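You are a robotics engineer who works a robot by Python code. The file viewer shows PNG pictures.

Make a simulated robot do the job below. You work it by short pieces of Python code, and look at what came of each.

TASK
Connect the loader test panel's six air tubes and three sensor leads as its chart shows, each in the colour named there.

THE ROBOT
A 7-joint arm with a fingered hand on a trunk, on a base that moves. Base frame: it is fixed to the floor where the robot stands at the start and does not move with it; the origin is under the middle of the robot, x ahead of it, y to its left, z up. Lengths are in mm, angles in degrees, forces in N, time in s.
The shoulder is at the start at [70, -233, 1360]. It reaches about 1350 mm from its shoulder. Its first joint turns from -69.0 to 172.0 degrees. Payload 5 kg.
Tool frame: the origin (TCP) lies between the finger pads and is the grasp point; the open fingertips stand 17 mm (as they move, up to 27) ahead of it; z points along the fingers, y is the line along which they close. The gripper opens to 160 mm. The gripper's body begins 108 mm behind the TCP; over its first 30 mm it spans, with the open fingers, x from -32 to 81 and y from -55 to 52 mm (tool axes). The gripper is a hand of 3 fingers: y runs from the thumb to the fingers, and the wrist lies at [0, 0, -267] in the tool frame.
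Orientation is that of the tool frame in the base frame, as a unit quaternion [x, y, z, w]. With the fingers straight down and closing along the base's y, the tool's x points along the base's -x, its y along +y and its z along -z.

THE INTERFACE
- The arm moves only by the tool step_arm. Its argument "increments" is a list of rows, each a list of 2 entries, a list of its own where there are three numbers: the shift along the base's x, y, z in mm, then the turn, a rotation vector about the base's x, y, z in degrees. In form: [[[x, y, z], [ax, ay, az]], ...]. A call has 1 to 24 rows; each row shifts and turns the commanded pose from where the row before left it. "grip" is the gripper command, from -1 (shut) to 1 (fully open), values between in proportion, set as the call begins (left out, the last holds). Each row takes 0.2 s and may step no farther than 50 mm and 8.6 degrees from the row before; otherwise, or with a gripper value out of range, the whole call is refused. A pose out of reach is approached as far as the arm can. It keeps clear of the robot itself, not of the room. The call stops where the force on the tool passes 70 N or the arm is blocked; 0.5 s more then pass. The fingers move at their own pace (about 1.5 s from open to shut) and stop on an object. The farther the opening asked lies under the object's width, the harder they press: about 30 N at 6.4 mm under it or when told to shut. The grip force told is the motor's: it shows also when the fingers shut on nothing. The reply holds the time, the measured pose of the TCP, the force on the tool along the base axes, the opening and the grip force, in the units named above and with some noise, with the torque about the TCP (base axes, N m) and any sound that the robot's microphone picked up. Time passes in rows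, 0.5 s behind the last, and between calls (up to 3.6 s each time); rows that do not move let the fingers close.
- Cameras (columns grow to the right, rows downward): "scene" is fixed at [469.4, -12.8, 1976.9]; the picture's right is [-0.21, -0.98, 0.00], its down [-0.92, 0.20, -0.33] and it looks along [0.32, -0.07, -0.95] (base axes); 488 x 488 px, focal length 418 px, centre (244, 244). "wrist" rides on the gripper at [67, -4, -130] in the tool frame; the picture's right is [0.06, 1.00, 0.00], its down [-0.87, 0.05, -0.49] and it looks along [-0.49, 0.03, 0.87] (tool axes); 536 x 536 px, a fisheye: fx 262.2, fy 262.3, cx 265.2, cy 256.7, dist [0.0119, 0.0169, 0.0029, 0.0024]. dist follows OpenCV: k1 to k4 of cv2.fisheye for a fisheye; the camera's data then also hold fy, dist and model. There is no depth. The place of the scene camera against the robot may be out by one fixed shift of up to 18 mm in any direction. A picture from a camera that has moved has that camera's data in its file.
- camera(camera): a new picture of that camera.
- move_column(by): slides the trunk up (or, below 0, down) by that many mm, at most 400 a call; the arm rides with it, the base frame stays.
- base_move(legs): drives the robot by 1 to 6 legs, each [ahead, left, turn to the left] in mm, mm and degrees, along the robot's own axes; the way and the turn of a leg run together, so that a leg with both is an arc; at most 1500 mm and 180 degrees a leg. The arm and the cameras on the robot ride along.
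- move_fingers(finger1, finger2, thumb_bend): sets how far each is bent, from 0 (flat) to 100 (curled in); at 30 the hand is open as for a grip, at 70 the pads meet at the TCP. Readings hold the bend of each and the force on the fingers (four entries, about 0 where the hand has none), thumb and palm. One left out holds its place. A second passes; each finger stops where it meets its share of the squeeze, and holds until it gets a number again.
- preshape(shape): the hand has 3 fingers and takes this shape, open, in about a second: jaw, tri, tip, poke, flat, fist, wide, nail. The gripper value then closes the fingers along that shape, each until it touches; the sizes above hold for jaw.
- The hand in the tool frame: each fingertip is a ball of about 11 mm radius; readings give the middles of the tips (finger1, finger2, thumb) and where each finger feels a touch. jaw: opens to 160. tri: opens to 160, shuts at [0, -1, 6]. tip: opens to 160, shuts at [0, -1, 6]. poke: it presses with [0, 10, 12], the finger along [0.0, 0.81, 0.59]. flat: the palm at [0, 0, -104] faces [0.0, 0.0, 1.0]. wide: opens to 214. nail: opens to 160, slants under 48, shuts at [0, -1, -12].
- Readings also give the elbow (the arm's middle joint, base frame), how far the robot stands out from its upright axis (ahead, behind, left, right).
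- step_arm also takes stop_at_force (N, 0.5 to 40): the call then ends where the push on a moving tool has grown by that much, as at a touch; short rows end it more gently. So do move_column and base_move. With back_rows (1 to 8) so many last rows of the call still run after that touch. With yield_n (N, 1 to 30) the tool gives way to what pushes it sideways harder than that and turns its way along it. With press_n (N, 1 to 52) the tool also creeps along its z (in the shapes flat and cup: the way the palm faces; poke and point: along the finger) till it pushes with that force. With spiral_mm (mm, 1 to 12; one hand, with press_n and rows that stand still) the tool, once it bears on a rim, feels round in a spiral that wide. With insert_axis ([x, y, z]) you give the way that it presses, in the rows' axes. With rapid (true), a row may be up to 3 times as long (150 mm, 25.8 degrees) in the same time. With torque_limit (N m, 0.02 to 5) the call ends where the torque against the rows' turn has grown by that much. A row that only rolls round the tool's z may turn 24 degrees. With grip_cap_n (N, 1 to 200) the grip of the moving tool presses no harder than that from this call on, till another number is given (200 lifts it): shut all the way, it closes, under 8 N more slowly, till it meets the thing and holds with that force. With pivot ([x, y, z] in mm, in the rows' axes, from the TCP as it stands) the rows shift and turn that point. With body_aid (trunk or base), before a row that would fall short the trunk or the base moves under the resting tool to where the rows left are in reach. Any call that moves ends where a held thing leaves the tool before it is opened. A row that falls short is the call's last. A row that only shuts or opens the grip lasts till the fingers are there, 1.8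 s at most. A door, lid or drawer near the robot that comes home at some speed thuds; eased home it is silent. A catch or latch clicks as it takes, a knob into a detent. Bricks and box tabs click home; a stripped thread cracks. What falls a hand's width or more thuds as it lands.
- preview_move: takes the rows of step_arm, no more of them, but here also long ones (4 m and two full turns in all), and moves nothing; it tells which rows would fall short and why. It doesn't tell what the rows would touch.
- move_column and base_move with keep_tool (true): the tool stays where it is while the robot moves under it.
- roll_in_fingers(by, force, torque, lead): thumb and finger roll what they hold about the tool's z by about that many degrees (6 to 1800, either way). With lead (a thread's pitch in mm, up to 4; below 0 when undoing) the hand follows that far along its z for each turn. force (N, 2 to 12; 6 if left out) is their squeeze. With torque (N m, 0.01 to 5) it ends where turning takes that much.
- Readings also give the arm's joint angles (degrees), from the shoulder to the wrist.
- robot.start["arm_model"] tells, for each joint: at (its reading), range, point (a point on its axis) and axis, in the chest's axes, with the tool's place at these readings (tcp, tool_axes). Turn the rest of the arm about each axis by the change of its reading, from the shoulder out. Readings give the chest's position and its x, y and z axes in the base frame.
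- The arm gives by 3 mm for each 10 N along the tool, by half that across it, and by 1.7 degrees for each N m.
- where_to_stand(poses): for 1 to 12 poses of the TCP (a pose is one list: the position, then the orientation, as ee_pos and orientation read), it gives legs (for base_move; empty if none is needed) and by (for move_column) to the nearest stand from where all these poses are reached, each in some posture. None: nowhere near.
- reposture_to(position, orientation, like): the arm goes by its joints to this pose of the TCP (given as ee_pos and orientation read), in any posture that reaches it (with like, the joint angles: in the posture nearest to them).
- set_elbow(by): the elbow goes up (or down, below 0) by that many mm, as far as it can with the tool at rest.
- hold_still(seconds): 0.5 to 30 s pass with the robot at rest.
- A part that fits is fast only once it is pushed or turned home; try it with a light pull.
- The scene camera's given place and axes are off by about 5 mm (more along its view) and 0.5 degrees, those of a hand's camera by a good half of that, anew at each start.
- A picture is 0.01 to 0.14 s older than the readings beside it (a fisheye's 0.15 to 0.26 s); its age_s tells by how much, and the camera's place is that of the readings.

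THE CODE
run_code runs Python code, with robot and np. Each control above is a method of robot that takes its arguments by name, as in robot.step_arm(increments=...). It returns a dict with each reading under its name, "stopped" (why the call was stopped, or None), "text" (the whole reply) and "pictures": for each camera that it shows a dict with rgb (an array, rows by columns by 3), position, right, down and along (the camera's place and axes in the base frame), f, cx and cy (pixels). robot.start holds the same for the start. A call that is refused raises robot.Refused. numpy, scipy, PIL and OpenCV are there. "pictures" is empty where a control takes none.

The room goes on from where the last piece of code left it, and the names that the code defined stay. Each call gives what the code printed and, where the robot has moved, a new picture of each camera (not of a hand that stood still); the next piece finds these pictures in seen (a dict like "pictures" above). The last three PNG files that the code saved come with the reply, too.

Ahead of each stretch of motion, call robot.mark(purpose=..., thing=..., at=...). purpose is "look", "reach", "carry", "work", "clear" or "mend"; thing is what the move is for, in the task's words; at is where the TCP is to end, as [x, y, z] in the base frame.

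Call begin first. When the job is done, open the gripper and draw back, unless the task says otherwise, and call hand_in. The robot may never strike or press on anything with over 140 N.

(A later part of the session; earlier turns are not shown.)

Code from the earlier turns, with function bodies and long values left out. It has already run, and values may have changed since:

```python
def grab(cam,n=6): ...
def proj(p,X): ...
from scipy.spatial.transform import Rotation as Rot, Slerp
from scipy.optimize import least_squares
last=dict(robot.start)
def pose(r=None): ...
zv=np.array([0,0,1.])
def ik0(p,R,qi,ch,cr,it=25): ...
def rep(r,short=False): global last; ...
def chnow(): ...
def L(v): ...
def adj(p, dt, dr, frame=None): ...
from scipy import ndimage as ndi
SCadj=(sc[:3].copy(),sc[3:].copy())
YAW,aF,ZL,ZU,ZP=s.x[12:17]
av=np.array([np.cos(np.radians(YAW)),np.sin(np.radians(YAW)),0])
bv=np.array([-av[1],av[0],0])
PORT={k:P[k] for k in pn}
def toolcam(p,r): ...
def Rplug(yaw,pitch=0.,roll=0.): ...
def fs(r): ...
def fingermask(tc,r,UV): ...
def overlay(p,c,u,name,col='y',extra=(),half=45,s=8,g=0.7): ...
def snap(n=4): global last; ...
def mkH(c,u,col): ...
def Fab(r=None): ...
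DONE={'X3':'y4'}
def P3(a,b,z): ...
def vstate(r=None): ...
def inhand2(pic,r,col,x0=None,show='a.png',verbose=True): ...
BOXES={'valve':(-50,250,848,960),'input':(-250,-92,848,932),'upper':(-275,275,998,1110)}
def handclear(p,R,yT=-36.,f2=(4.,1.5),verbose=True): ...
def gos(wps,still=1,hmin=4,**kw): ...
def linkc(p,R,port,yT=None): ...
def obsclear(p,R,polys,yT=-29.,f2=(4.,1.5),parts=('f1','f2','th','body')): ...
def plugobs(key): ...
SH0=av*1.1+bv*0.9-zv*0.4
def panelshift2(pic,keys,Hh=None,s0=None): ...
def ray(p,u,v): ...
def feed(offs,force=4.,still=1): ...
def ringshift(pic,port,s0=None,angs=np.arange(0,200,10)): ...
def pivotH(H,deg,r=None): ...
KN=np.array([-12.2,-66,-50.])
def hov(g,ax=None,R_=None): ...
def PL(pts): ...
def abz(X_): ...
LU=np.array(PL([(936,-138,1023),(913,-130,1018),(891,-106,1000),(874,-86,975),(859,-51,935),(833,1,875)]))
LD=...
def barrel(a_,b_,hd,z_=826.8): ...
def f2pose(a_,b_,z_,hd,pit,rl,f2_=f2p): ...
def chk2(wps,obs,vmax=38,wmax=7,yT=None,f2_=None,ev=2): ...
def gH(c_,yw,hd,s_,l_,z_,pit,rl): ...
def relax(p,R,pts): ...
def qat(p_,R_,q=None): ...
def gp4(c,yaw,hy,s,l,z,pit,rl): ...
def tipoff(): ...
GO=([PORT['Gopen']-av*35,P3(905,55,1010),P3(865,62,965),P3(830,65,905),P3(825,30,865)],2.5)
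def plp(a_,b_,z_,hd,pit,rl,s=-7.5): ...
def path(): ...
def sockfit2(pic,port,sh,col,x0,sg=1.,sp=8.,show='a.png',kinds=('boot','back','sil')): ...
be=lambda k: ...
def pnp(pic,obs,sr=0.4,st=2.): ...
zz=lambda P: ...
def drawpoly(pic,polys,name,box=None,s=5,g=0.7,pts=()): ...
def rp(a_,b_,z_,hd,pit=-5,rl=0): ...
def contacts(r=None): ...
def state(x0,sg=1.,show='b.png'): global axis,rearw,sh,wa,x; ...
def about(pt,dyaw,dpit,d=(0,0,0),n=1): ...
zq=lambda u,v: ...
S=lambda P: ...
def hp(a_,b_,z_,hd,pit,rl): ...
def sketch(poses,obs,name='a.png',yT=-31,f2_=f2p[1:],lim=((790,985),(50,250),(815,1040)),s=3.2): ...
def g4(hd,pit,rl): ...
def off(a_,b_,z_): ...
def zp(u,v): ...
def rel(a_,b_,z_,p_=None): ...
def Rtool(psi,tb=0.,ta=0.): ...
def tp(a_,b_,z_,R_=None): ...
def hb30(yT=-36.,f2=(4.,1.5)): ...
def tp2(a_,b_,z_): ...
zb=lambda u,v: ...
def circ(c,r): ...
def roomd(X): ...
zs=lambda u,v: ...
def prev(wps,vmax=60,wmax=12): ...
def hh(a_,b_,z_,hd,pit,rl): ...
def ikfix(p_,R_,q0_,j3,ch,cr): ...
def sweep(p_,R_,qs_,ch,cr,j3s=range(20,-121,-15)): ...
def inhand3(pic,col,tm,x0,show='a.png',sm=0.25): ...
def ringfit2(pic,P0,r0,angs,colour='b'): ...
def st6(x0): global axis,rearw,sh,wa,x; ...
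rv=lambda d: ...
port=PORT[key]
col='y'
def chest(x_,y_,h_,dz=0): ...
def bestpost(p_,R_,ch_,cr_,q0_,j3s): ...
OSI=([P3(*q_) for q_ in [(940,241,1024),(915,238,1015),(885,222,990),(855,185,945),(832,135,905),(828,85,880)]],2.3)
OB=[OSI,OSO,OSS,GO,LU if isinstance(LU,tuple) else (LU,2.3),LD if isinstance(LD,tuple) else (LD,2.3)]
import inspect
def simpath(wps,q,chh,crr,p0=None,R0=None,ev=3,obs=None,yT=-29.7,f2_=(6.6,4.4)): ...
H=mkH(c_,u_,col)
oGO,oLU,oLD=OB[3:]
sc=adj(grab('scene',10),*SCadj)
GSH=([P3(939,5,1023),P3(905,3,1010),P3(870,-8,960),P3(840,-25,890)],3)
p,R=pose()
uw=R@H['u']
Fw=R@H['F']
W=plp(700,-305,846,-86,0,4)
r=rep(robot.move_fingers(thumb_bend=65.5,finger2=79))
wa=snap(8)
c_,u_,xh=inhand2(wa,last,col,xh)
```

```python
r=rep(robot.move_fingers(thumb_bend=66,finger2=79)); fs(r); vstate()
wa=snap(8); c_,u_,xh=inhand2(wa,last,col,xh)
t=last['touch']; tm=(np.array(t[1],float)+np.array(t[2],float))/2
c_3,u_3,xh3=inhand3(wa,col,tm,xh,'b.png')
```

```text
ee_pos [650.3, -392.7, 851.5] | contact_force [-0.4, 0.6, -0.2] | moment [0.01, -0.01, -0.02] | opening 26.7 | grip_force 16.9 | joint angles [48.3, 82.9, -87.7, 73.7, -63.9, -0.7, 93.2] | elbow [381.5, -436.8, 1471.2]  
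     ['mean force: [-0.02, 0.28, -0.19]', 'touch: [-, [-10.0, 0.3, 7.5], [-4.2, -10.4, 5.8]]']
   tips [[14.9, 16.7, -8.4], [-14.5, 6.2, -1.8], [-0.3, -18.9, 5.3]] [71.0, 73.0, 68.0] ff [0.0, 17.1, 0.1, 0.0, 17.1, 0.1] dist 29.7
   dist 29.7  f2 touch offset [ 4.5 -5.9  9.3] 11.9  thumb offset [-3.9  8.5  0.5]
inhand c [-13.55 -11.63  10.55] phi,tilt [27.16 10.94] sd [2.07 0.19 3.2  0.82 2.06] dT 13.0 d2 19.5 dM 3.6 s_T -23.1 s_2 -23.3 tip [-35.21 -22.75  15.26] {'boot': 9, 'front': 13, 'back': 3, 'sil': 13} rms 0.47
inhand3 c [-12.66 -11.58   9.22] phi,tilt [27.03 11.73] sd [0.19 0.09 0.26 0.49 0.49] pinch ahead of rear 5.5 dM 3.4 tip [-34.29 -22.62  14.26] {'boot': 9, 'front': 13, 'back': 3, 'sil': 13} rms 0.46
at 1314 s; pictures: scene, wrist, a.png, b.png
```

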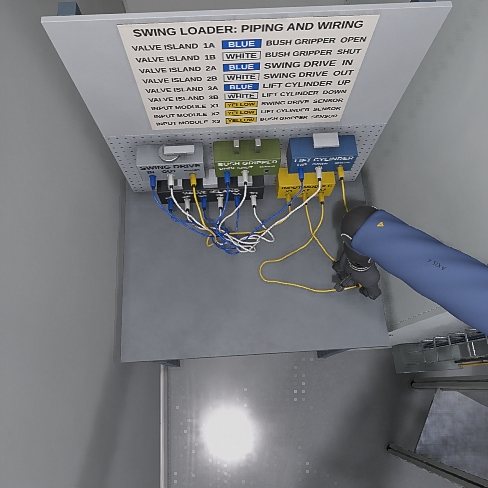

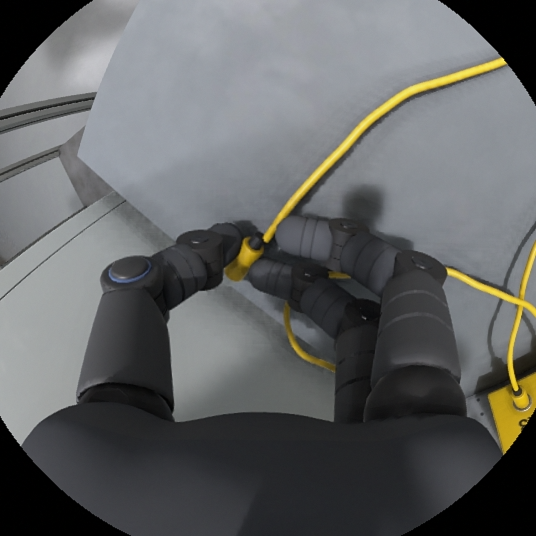

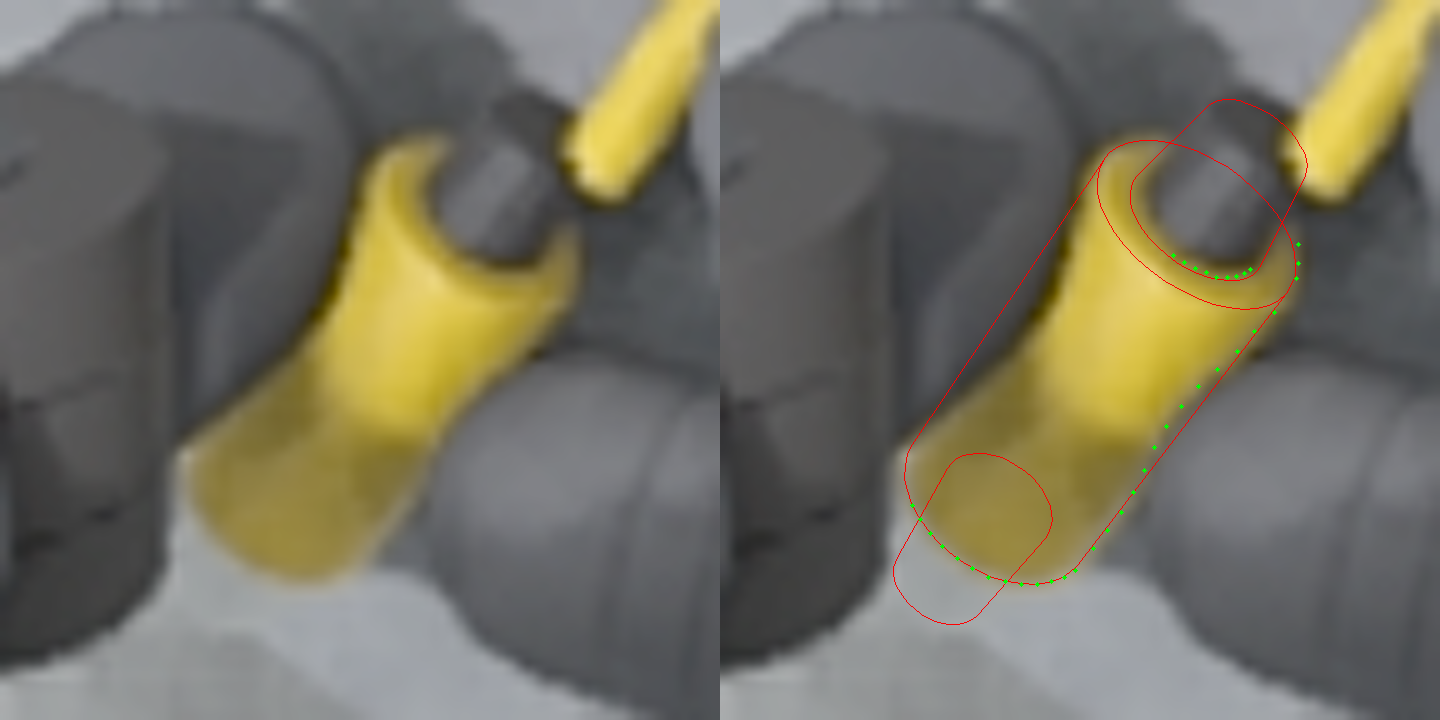

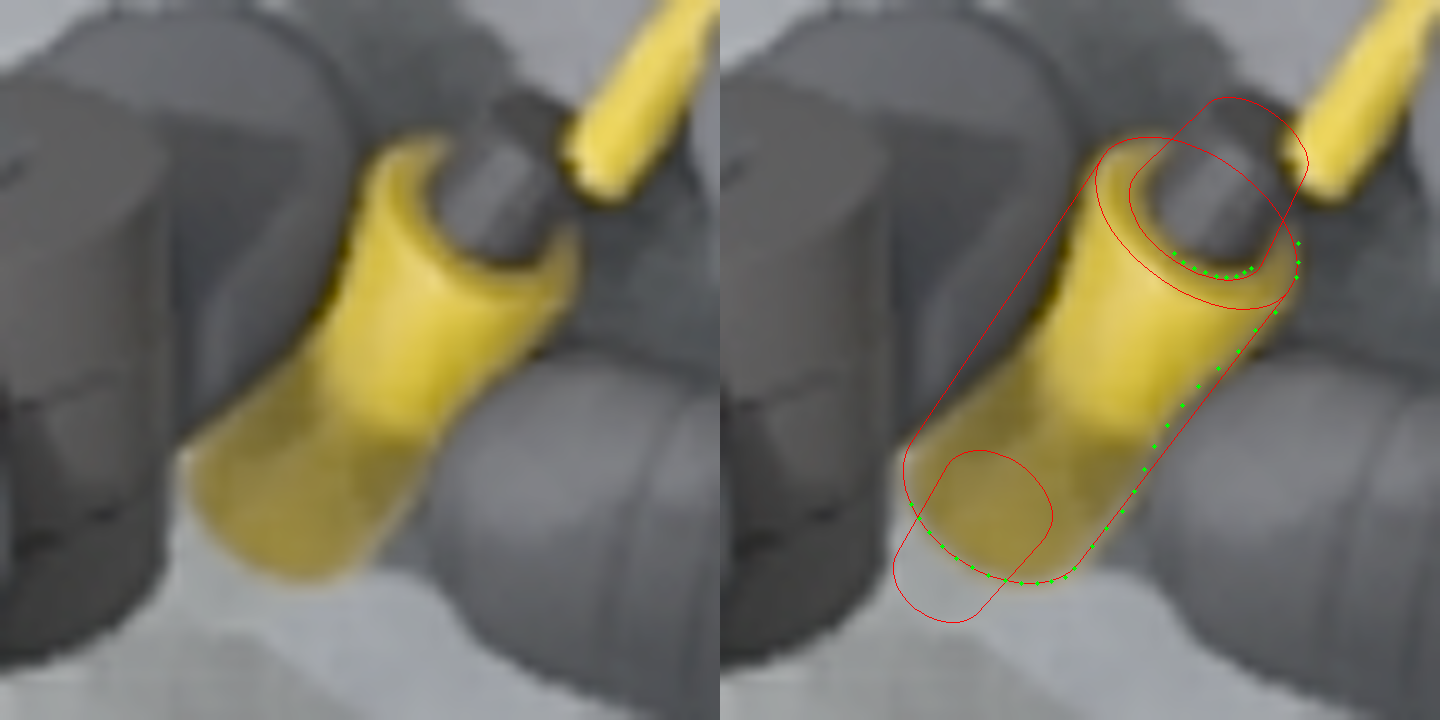

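```python
r=rep(robot.hold_still(seconds=0.5)); fs(r); vstate()
wa=snap(8); c_,u_,xh=inhand2(wa,last,col,xh)
t=last['touch']; tm=(np.array(t[1],float)+np.array(t[2],float))/2
c_3,u_3,xh3=inhand3(wa,col,tm,xh,'b.png')
```

```text
ee_pos [650.3, -392.7, 851.5] | contact_force [0.2, 0.4, -0.2] | moment [-0.01, 0.0, 0.02] | opening 26.7 | grip_force 17.2 | joint angles [48.3, 82.9, -87.7, 73.7, -63.9, -0.7, 93.2] | elbow [381.5, -436.8, 1471.2]  
     ['mean force: [0.37, -0.34, 0.18]', 'touch: [-, [-11.1, 1.0, 7.0], [-4.4, -10.9, 6.5]]']
   tips [[14.9, 16.7, -8.4], [-14.5, 6.2, -1.8], [-0.3, -18.9, 5.3]] [71.0, 73.0, 68.0] ff [0.0, 17.5, 0.0, 0.0, 17.3, 0.0] dist 29.7
   dist 29.7  f2 touch offset [ 3.4 -5.2  8.8] 10.8  thumb offset [-4.1  8.   1.2]
inhand c [-12.97  -7.93   8.89] phi,tilt [30.09 11.52] sd [0.5  0.08 0.79 0.36 0.63] dT 16.0 d2 16.0 dM 0.9 s_T -19.9 s_2 -21.6 tip [-34.   -20.11  13.84] {'boot': 17, 'front': 15, 'back': 6, 'sil': 7} rms 0.30
inhand3 c [-12.44  -7.9    8.06] phi,tilt [30.05 11.96] sd [0.18 0.07 0.27 0.35 0.43] pinch ahead of rear 8.1 dM 0.2 tip [-33.45 -20.05  13.2 ] {'boot': 17, 'front': 15, 'back': 6, 'sil': 7} rms 0.31
at 1315 s; pictures: scene, wrist, a.png, b.png
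```

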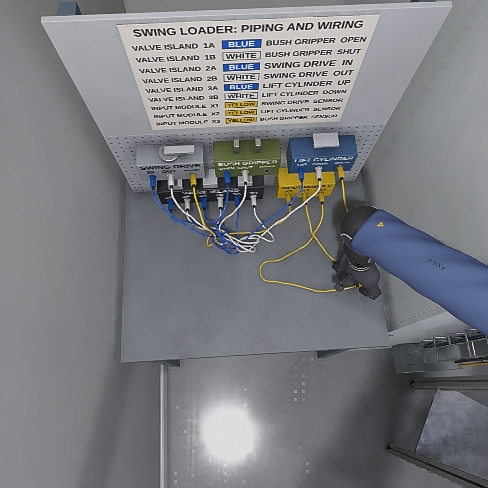

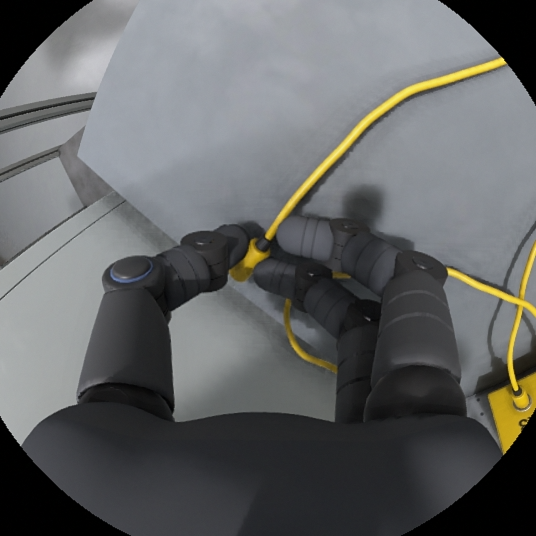

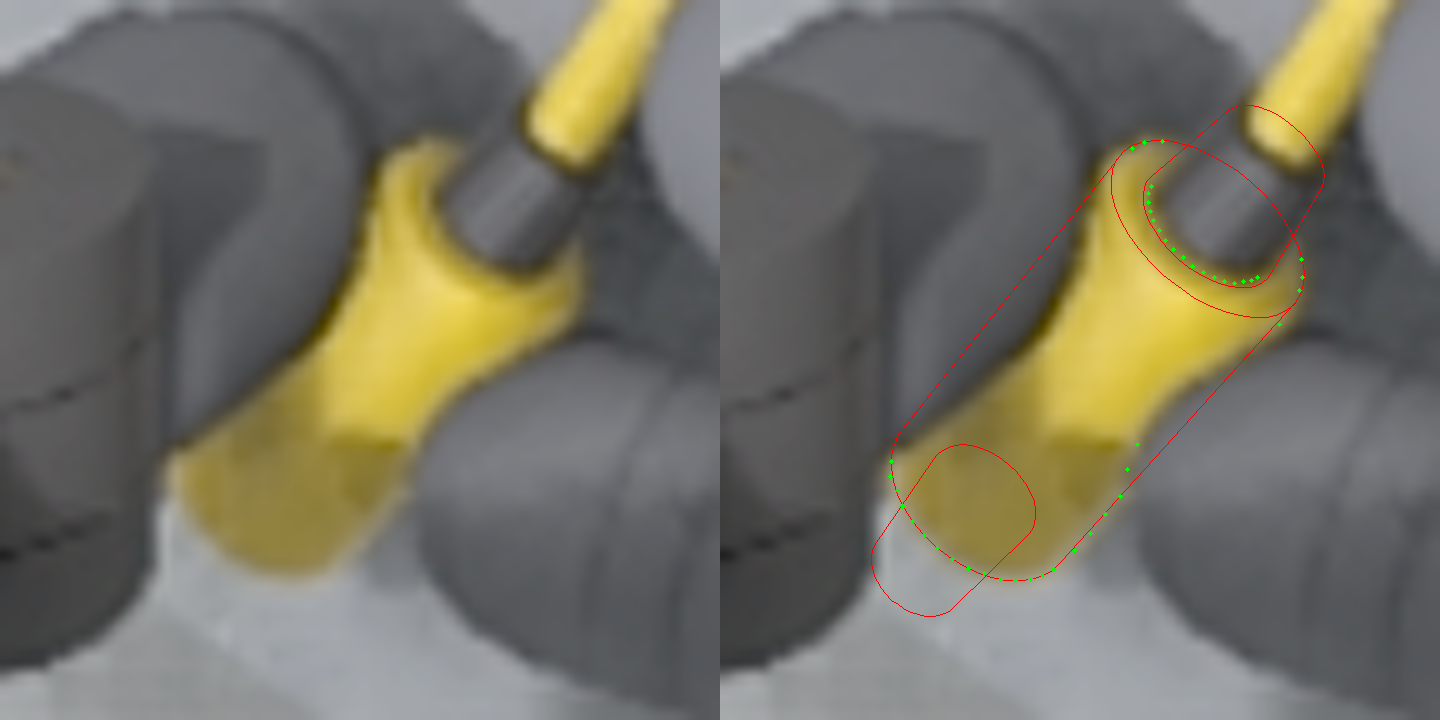

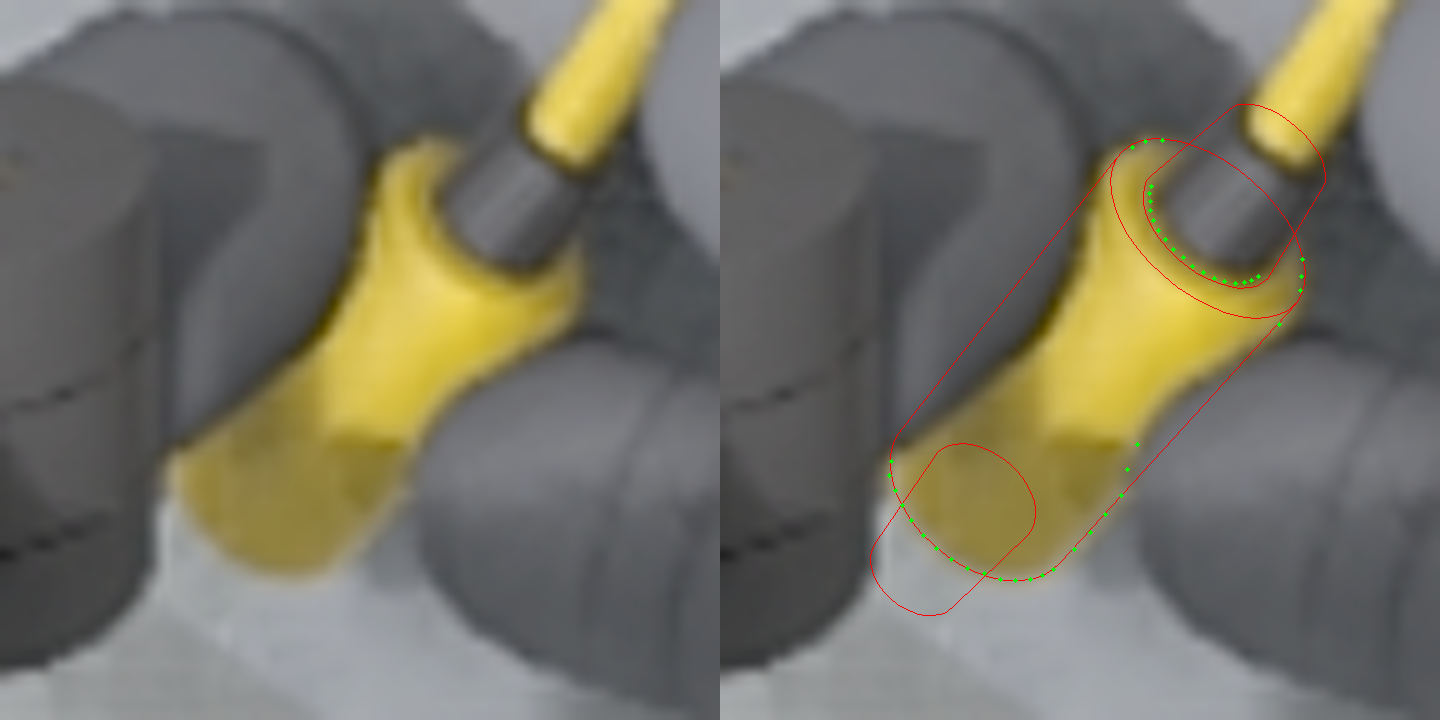

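```python
H=mkH((c_+c_3)/2,(u_+u_3)/np.linalg.norm(u_+u_3),col)
sc=adj(grab('scene',12),*SCadj)
def onA(p,u,v,a=974.3):
    o,d=ray(p,u,v); return o+d*(a-o@av)/(d@av)
drawpoly(sc,[],'s.png',box=(205,125,365,205),s=8,g=0.8,pts=[PORT['GS'],PORT['Lup'],PORT['Gshut']])
for nm,(x_,y_) in dict(gTR=(632,66),gBR=(628,172),gTL=(178,88),bTL=(700,52),bBL=(692,160)).items():
    print(nm,abz(onA(sc,190+x_/7-.5,150+y_/7-.5)))
for ROLL in (0,4,8,12,18):
    R2=Rplug(YAW,1,ROLL)@H['F'].T; p_,R_=hov(-11,port)
    pts=[KN,np.array([-10.5,-51.5,-34]),np.array([-12,-60,-70.]),np.array([-13,-50,-95.])]
    print(ROLL,[abz(p_+R_@k).round().tolist() for k in pts],obsclear(p_,R_,[GSH,*plugobs('Gshut')],-19,(6.2,-1.8)))
```

```text
gTR [ 974.3  -80.4 1078.2]
gBR [ 974.3  -86.  1000.6]
gTL [ 974.3   78.3 1078.3]
bTL [ 974.3 -103.5 1085.4]
bBL [ 974.3 -109.4 1007.5]
0 [[975.0, -87.0, 1096.0], [970.0, -79.0, 1076.0], [968.0, -78.0, 1113.0], [958.0, -64.0, 1134.0]] [10.1, 9.0, 8.3]
4 [[975.0, -92.0, 1093.0], [970.0, -83.0, 1074.0], [968.0, -84.0, 1111.0], [958.0, -72.0, 1133.0]] [13.4, 11.5, 11.6]
8 [[976.0, -97.0, 1090.0], [970.0, -86.0, 1072.0], [968.0, -90.0, 1108.0], [958.0, -80.0, 1131.0]] [16.7, 14.1, 15.0]
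12 [[976.0, -101.0, 1087.0], [970.0, -89.0, 1069.0], [968.0, -96.0, 1106.0], [958.0, -87.0, 1129.0]] [19.6, 16.8, 17.9]
18 [[976.0, -108.0, 1081.0], [971.0, -94.0, 1065.0], [968.0, -104.0, 1100.0], [958.0, -98.0, 1125.0]] [23.8, 20.7, 22.2]
at 1315 s; pictures: s.png
```

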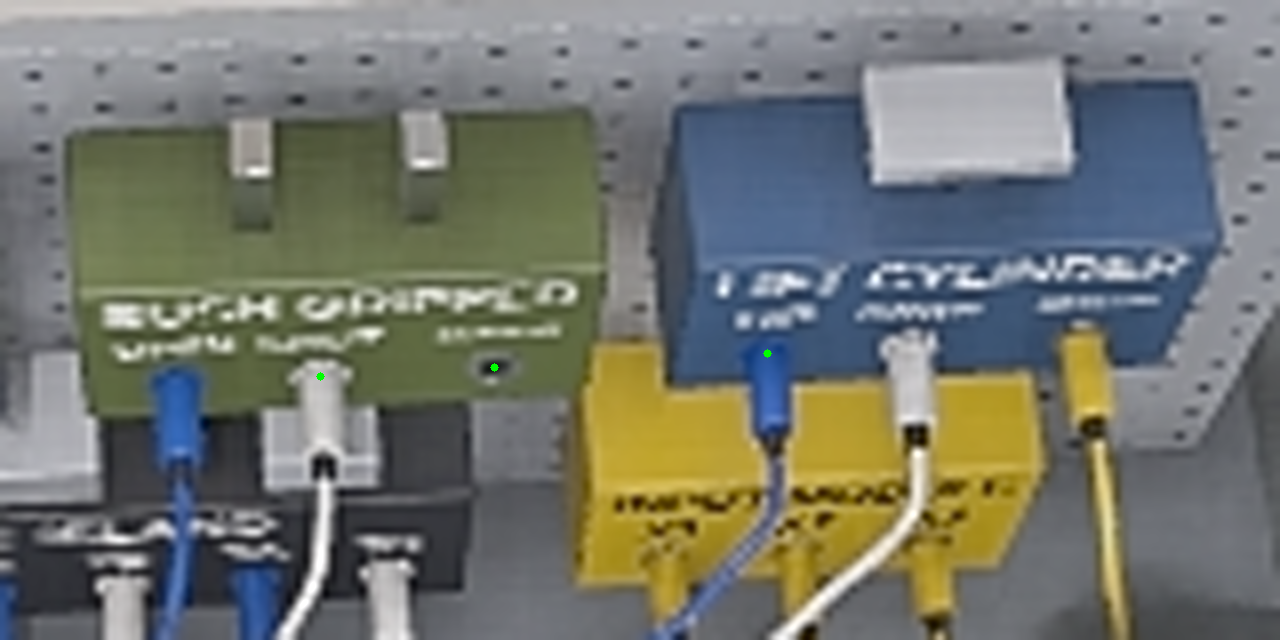

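```python
ROLL=8; R2=Rplug(YAW,1,ROLL)@H['F'].T
sh=SH0.copy(); axis=port+sh
OB=[GSH,oGO,oLU,oLD,*plugobs('Gshut'),*plugobs('Lup')]
wps=[plp(712,-225,905,-68,2,16),plp(755,-130,985,-38,4,18),plp(850,-62,1034,-6,2,11),hov(24)]
chk2(wps,OB,vmax=34,wmax=6.5,ev=2); print(prev(wps))
```

```text
0 [ 702. -294.  851.] q [ 48.  82. -88.  72. -64.   0.  92.] hc 51.6 [207.9, 255.5, 171.8, 156.0, 274.1, 270.0, 192.0, 185.6]
2 [ 703. -256.  879.] q [ 50.  85. -87.  82. -61.  -8.  92.] hc 83.3 [174.4, 221.4, 161.1, 137.1, 280.4, 275.5, 201.5, 194.4]
4 [ 710. -211.  914.] q [ 51.  88. -86.  91. -58. -16.  87.] hc 120.0 [150.1, 193.5, 134.3, 120.7, 249.3, 243.6, 192.8, 185.2]
6 [ 722. -170.  950.] q [ 54.  89. -84.  95. -60. -19.  77.] hc 152.8 [142.7, 181.5, 114.8, 115.9, 217.4, 211.2, 182.9, 175.0]
8 [ 740. -134.  981.] q [ 56.  89. -82.  96. -60. -19.  66.] hc 182.5 [133.8, 170.8, 109.8, 112.2, 191.4, 184.3, 178.8, 171.0]
10 [ 765. -105. 1007.] q [ 58.  87. -80.  94. -63. -18.  53.] hc 184.8 [120.2, 151.4, 89.3, 96.5, 169.3, 161.8, 158.6, 151.0]
12 [ 799.  -77. 1029.] q [ 61.  84. -78.  89. -67. -16.  38.] hc 152.3 [97.2, 129.6, 70.4, 81.2, 138.3, 131.2, 133.0, 125.5]
14 [ 843.  -60. 1039.] q [ 64.  80. -77.  80. -69. -14.  22.] hc 102.9 [65.5, 100.2, 43.3, 70.5, 94.5, 88.2, 94.7, 88.8]
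16 [ 898.  -51. 1031.] q [ 66.  74. -77.  67. -71. -13.  10.] hc 43.5 [29.8, 64.3, 35.4, 69.5, 43.9, 38.8, 56.7, 55.0]
17 [ 910.  -49. 1028.] q [ 67.  72. -77.  64. -71. -13.   7.] hc 30.2 [23.2, 57.0, 42.3, 74.4, 33.0, 28.4, 51.3, 51.3]
every row is in reach
fingertips at the last pose, as now bent (base frame): [[871.0, -171.0, 1033.0], [904.0, -171.0, 1032.0], [901.0, -200.0, 1027.0]]
at 1315 s; pictures: scene, wrist
```

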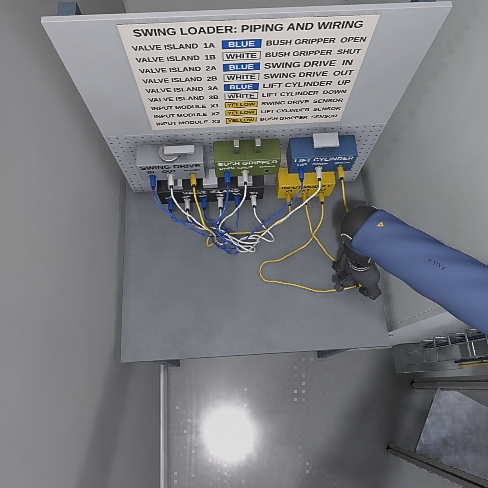

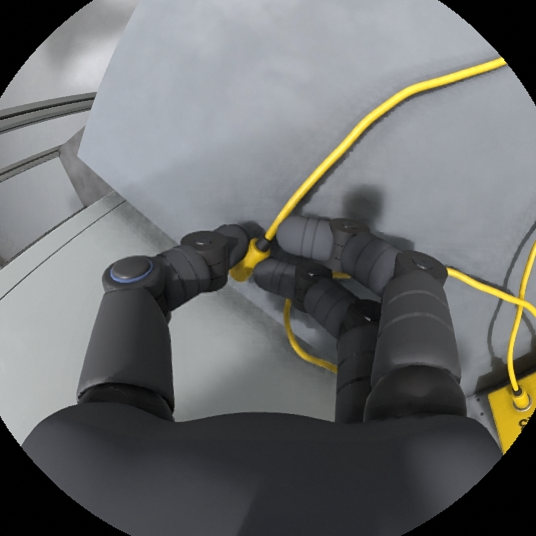

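```python
robot.mark(purpose='carry',thing='yellow X3 sensor lead to BUSH GRIPPER SENSOR',at=L(hov(-11)[0]))
r=gos(wps,still=3,vmax=30,wmax=6); fs(r); Fab(r); vstate()
wa=snap(8); c_,u_,xh=inhand2(wa,last,col,xh)
t=last['touch']; tm=(np.array(t[1],float)+np.array(t[2],float))/2
c_3,u_3,xh3=inhand3(wa,col,tm,xh,'b.png')
H=mkH((c_+c_3)/2,(u_+u_3)/np.linalg.norm(u_+u_3),col)
sh=panelshift2(wa,['GS'],Hh=H,s0=SH0); axis=port+sh; tipoff()
```

```text
sim end q [ 67.  72. -77.  64. -71. -13.   7.] min margin 13 min clear 23 rows 19
   hand clear start 52 min 30 end 30
ee_pos [893.6, -182.3, 1028.1] | contact_force [0.1, 0.1, 0.1] | moment [-0.01, 0.01, 0.0] | opening 26.4 | grip_force 18.5 | joint angles [66.0, 73.0, -75.9, 66.2, -71.1, -14.1, 8.4] | elbow [447.8, -348.6, 1471.3]  
     ['mean force: [0.15, -0.24, 0.2]', 'touch: [-, [-10.7, 1.8, 6.3], [-4.5, -10.9, 6.0]]', "joints allow a turn about the tool's z of: [170.0, -180.0]"]
   tips [[14.9, 16.7, -8.4], [-14.5, 6.2, -1.8], [0.0, -18.9, 5.8]] [71.0, 73.0, 68.0] ff [0.0, 19.2, 0.0, 0.0, 17.5, 0.0] dist 30.0
   F mean a,b,z [ 0.2 -0.2  0.2] now [0.1 0.1 0.1]
   dist 30.0  f2 touch offset [ 3.8 -4.4  8.1] 10.0  thumb offset [-4.5  8.   0.2]
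inhand c [-12.86  -7.52   8.63] phi,tilt [30.12 11.55] sd [0.6  0.09 0.94 0.39 0.71] dT 16.4 d2 15.6 dM 1.2 s_T -19.7 s_2 -21.2 tip [-33.88 -19.71  13.6 ] {'boot': 17, 'front': 16, 'back': 5, 'sil': 6} rms 0.32
inhand3 c [-12.12  -7.44   7.47] phi,tilt [29.98 12.22] sd [0.19 0.08 0.28 0.37 0.44] pinch ahead of rear 8.3 dM 0.3 tip [-33.12 -19.56  12.72] {'boot': 17, 'front': 16, 'back': 4, 'sil': 6} rms 0.34
      GS [ 0.2 -1. ] cost 0.02 vis 0.80
   panel shift a,b,z [ 0.6  1.  -1. ] cost 0.3
   tip rel. axis a,b,z [-23.6   0.4   0.3] yaw -0.2 pitch 1.0 KN 33.2
at 1319 s; pictures: scene, wrist, a.png, b.png
```

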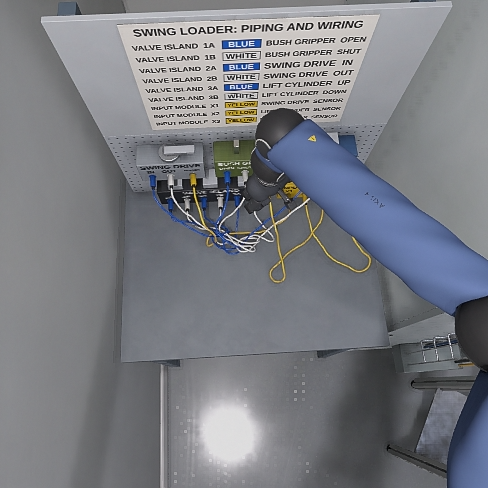

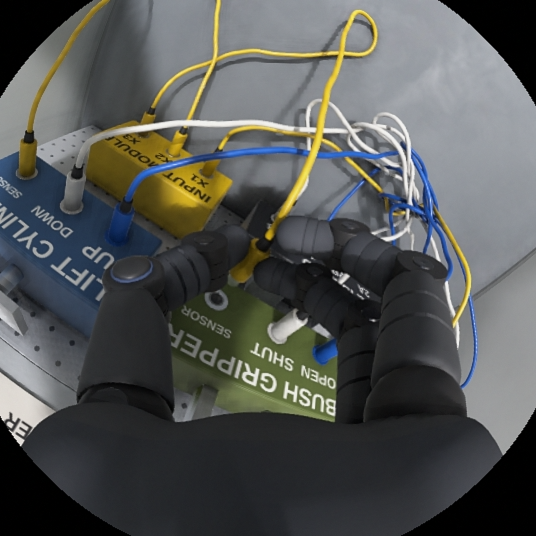

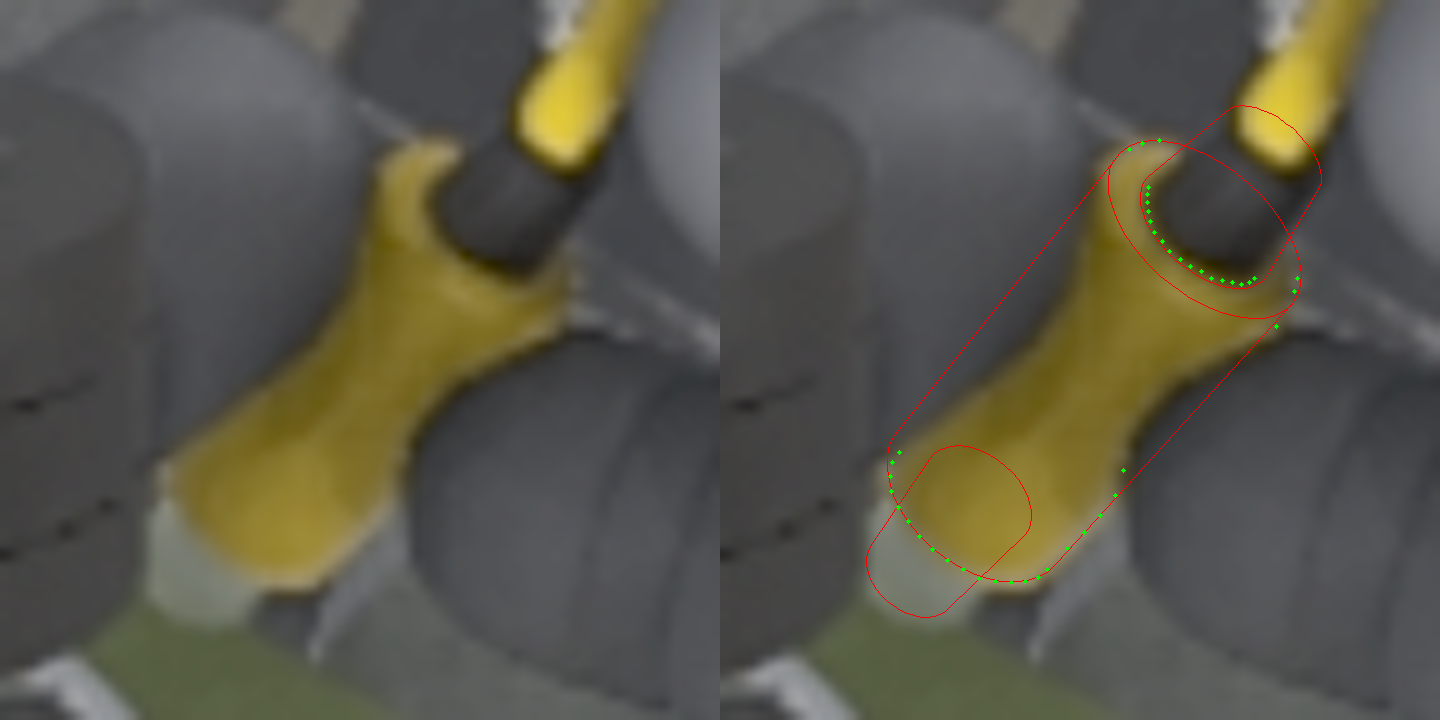

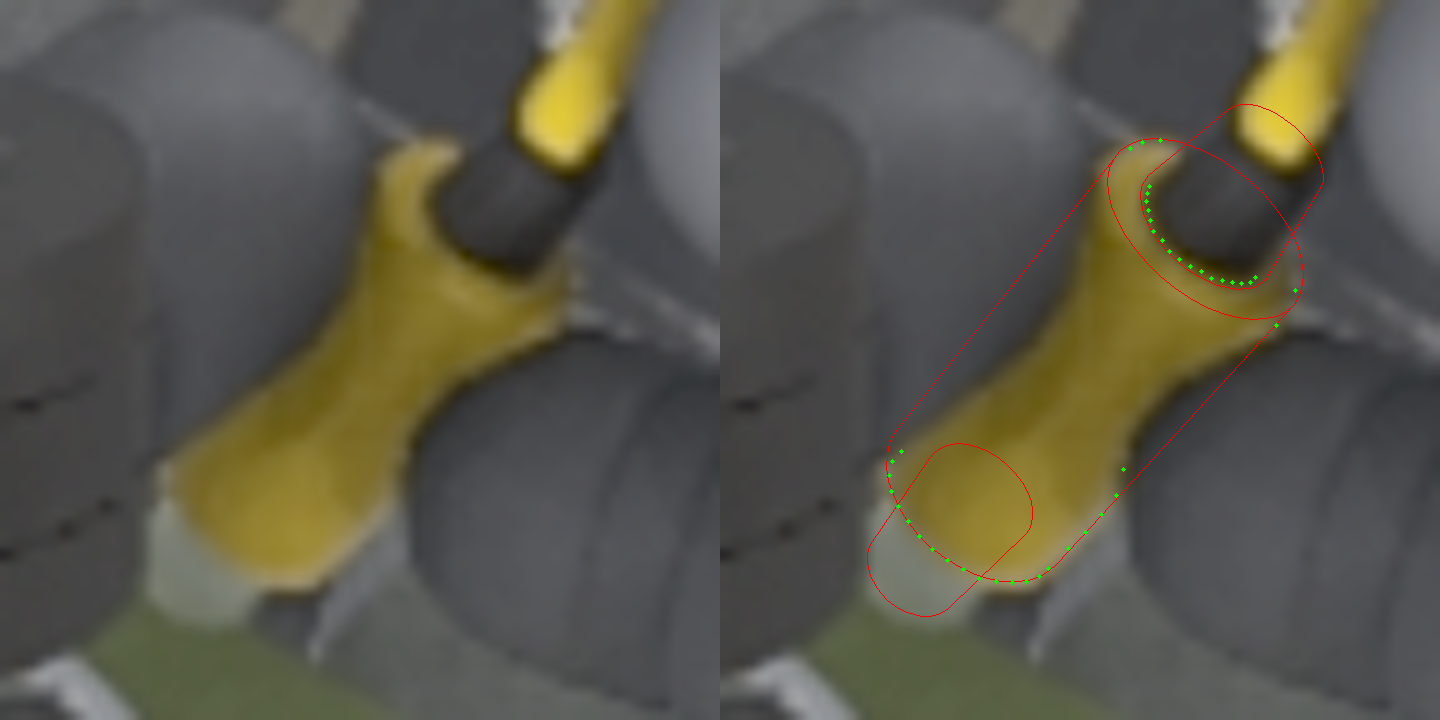

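```python
R2=Rplug(YAW,1,ROLL)@H['F'].T
r=gos([hov(4,axis)],still=3,vmax=10,hmin=0,stop_at_force=4); fs(r); Fab(r); vstate()
wa=snap(8); c_,u_,xh=inhand2(wa,last,col,xh,show=None)
sh2=panelshift2(wa,['GS'],Hh=H,s0=sh); tipoff()
p,R=pose(); ring=np.array([axis+(bv*np.cos(t_)+zv*np.sin(t_))*rr for rr in (4.3,) for t_ in np.radians(np.arange(0,361,15))]); ring2=np.array([axis+(bv*np.cos(t_)+zv*np.sin(t_))*7.8 for t_ in np.radians(np.arange(0,361,15))])
overlay(wa,p+R@H['c'],R@H['u'],'a.png',col,extra=(ring,ring2),half=50,s=7)
```

```text
sim end q [ 67.  70. -76.  60. -71. -13.   4.] min margin 13 min clear 74 rows 4
   hand clear start 30 min 10 end 10
ee_pos [910.4, -184.6, 1027.0] | contact_force [0.9, -0.2, -0.1] | moment [0.02, -0.01, 0.0] | opening 26.4 | grip_force 18.7 | joint angles [66.7, 71.5, -75.9, 62.2, -71.1, -13.8, 6.0] | elbow [450.4, -335.3, 1469.4]  
     ['mean force: [-0.29, -0.13, -0.3]', 'touch: [-, [-9.6, 0.7, 5.2], [-4.1, -11.7, 5.9]]', "joints allow a turn about the tool's z of: [170.0, -180.0]"]
   tips [[14.9, 16.7, -8.4], [-14.5, 6.2, -1.8], [0.0, -18.9, 5.8]] [71.0, 73.0, 68.0] ff [0.0, 19.3, 0.0, 0.0, 17.5, 0.0] dist 30.0
   F mean a,b,z [-0.3 -0.2 -0.3] now [ 0.9 -0.1 -0.1]
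   dist 30.0  f2 touch offset [ 4.9 -5.5  7. ] 10.2  thumb offset [-4.1  7.2  0.1]
inhand c [-12.38  -7.52   7.92] phi,tilt [30.33 11.76] sd [0.72 0.1  1.14 0.39 0.81] dT 16.1 d2 15.4 dM 1.5 s_T -19.1 s_2 -20.8 tip [-33.33 -19.78  12.97] {'boot': 17, 'front': 16, 'back': 3, 'sil': 7} rms 0.34
no ports
   tip rel. axis a,b,z [-6.  -0.8  1. ] yaw -0.2 pitch 1.1 KN 15.7
at 1321 s; pictures: scene, wrist, a.png
```

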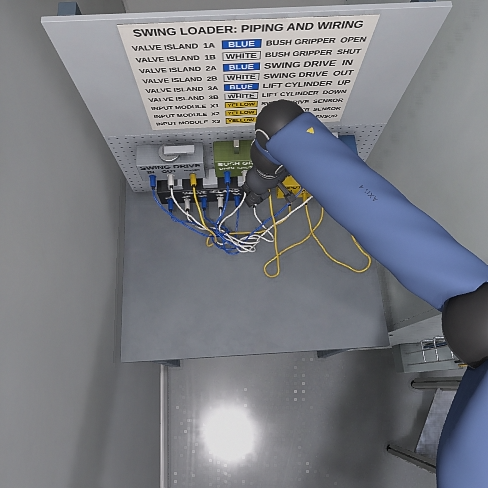

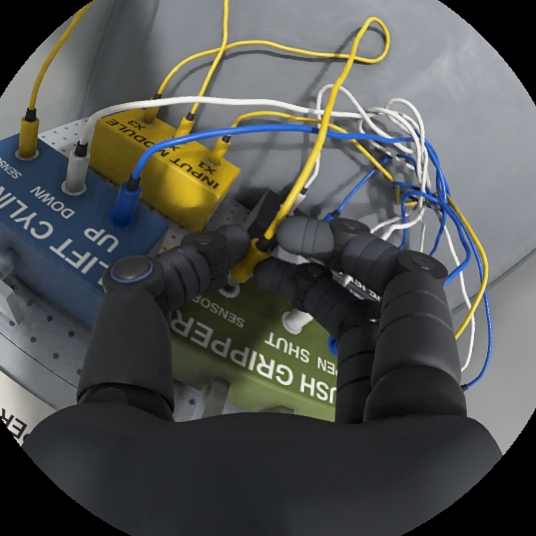

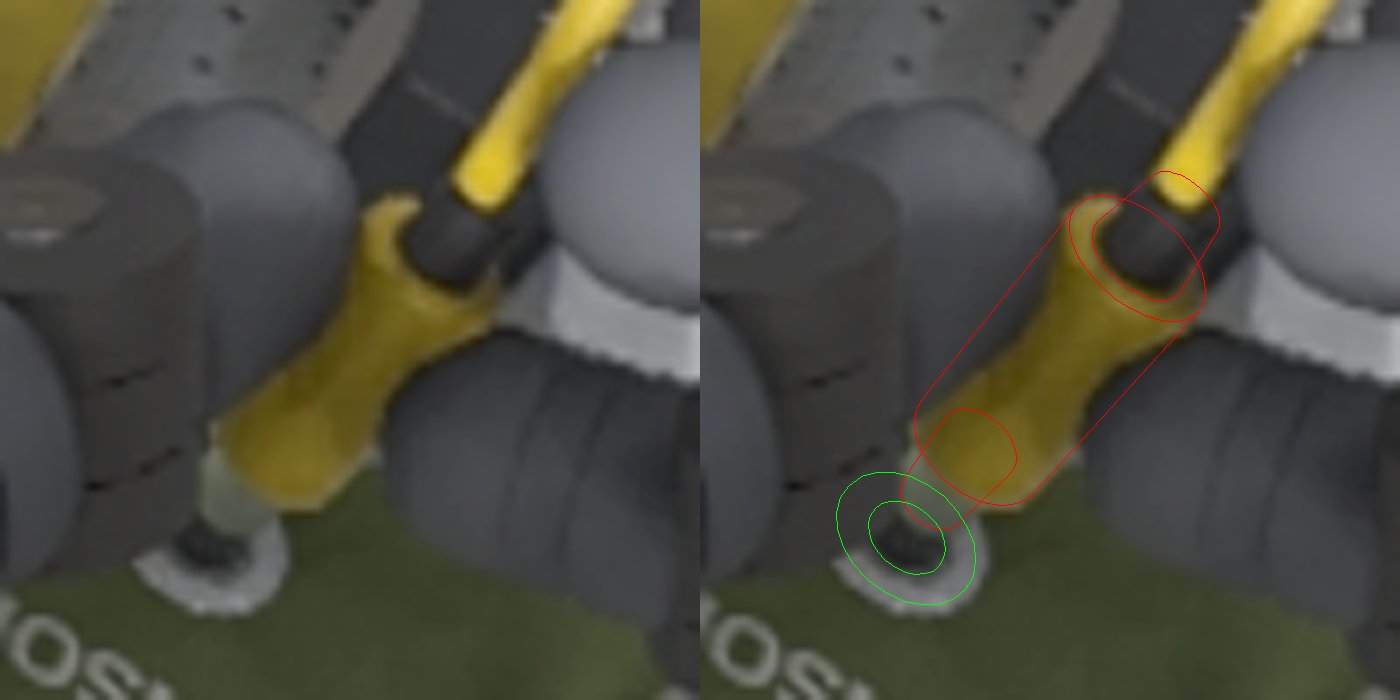

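```python
s2=ringshift(wa,port,sh); 
if s2 is not None: sh=s2; axis=port+sh
o=tipoff()
```

```text
   ring shift b,z [-1.09 -0.4 ] n 13 rms 0.12
   panel shift a,b,z [ 0.6 -0.1 -1.3]
   tip rel. axis a,b,z [-5.9  0.3  1.4] yaw -0.2 pitch 1.1 KN 15.6
at 1321 s; pictures: none, as the robot has not moved
```

```python
def ringfree(pic,X0,angs=np.arange(-30,200,10),r0=8.8):
    G=pic['rgb'].astype(float).min(2); d=np.zeros(2); tc=toolcam(pic,last)
    for it in range(4):
        M=[]
        for t in np.radians(angs):
            e=bv*np.cos(t)+zv*np.sin(t); rr=np.arange(r0-2.0,r0+2.4,0.1); UV=proj(pic,X0+bv*d[0]+zv*d[1]+rr[:,None]*e)
            if fingermask(tc,last,UV).min()<0.5: continue
            pr=ndi.map_coordinates(G,[UV[:,1],UV[:,0]],order=1); hi,lo=pr[:8].mean(),pr[-8:].mean()
            if hi-lo<25: continue
            q=(pr-lo)/(hi-lo); k=np.where((q[:-1]>=0.5)&(q[1:]<0.5))[0]
            if len(k): M.append((np.cos(t),np.sin(t),1,rr[k[0]]+0.05-r0))
        M=np.array(M); s=least_squares(lambda x:(M[:,:3]@x-M[:,3])/0.15,np.zeros(3),loss='soft_l1'); d=d+s.x[:2]; r0+=s.x[2]
    print('ring b,z',d.round(2),'r %.2f'%r0,'n',len(M),'rms %.2f'%np.sqrt(np.mean((M[:,:3]@s.x-M[:,3])**2)),np.degrees(np.arctan2(M[[0,-1],1],M[[0,-1],0])).round()); return d,r0
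sh=av*0.6+bv*1.0-zv*1.0; axis=port+sh
d,r0=ringfree(wa,axis)
ax2=axis+bv*d[0]+zv*d[1]
circ=lambda X_,rr:np.array([X_+(bv*np.cos(t_)+zv*np.sin(t_))*rr for t_ in np.radians(np.arange(0,361,10))])
overlay(wa,p+R@H['c'],R@H['u'],'a.png',col,extra=(circ(ax2,r0),circ(ax2,4.6)),half=42,s=9)
```

```text
ring b,z [-1.1  -0.51] r 9.93 n 15 rms 0.11 [-30. 110.]
at 1321 s; pictures: a.png
```

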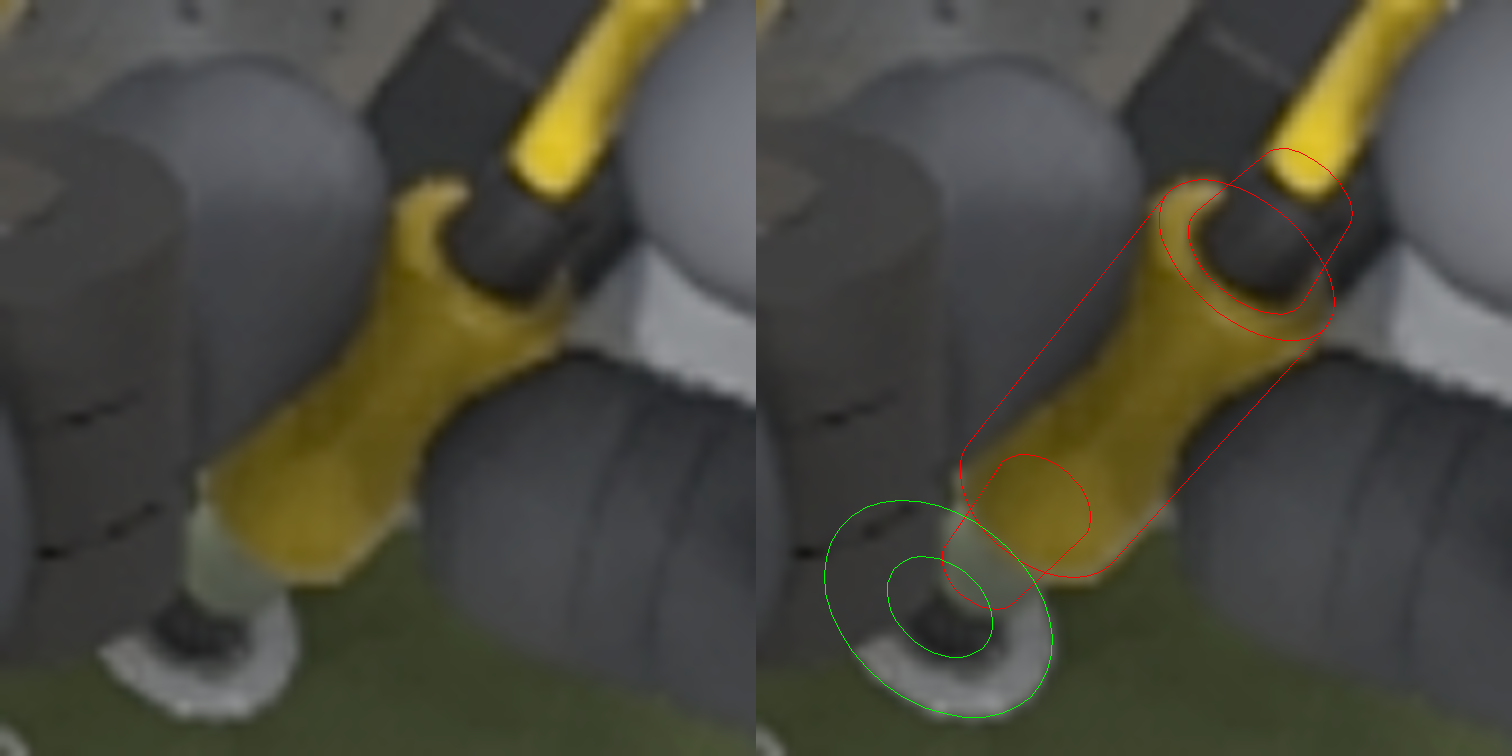

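```python
sh=s2; axis=port+sh
robot.mark(purpose='work',thing='yellow X3 sensor lead into BUSH GRIPPER SENSOR',at=L(hov(-11,axis)[0]))
r=feed([(2,-0.1,-0.9,0),(4,-0.1,-0.9,0),(6,-0.1,-0.9,0),(8,-0.1,-0.9,0),(10,-0.1,-0.9,0),(12,-0.1,-0.9,0)],force=4,still=3)
wa=snap(8); c_,u_,xh=inhand2(wa,last,col,xh,show=None); o=tipoff()
p,R=pose(); overlay(wa,p+R@c_,R@u_,'a.png',col,extra=(circ(axis,9.6),circ(axis,4.6)),half=42,s=9)
```

```text
hand clear {'f1': 46.5, 'f2': 14.1, 'th': 0.6, 'body': 36.5}
   link 8.1
ee_pos [921.3, -187.3, 1027.5] | contact_force [1.7, -1.6, 0.5] | moment [0.03, -0.03, -0.01] | opening 26.1 | grip_force 18.6 | joint angles [67.2, 70.5, -75.8, 59.6, -71.0, -13.6, 4.3] | elbow [456.9, -324.8, 1467.0] | STOP stopped in row 7: the force on the tool changed by as much as was asked; the commanded pose now lies on the row's line, as far along as the tool got
     ['touch: [-, [-11.0, 1.4, 4.8], [-4.4, -10.0, 5.7]]', "joints allow a turn about the tool's z of: [180.0, -180.0]", "stopped in row 7: the force on the tool changed by as much as was asked; the commanded pose now lies on the row's line, as far along as the tool got"]
   tips [[14.9, 16.7, -8.4], [-14.5, 6.2, -1.8], [0.0, -18.9, 5.8]] [71.0, 73.0, 68.0] ff [0.0, 19.2, 0.0, 0.1, 17.8, 0.0] dist 30.0
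   F mean a,b,z [ 1.9 -1.3  0.5] now [ 1.9 -1.3  0.5]
   dist 30.0  f2 touch offset [ 3.5 -4.8  6.6] 8.9  thumb offset [-4.4  8.9 -0.1]
inhand c [-12.29  -7.03   7.85] phi,tilt [29.41 11.3 ] sd [0.63 0.1  0.99 0.4  0.74] dT 16.4 d2 15.2 dM 1.5 s_T -19.0 s_2 -20.2 tip [-33.47 -18.98  12.71] {'boot': 17, 'front': 17, 'back': 4, 'sil': 6} rms 0.34
   tip rel. axis a,b,z [4.  0.4 0.5] yaw -0.3 pitch 1.1 KN 5.7
at 1323 s; pictures: scene, wrist, a.png
```

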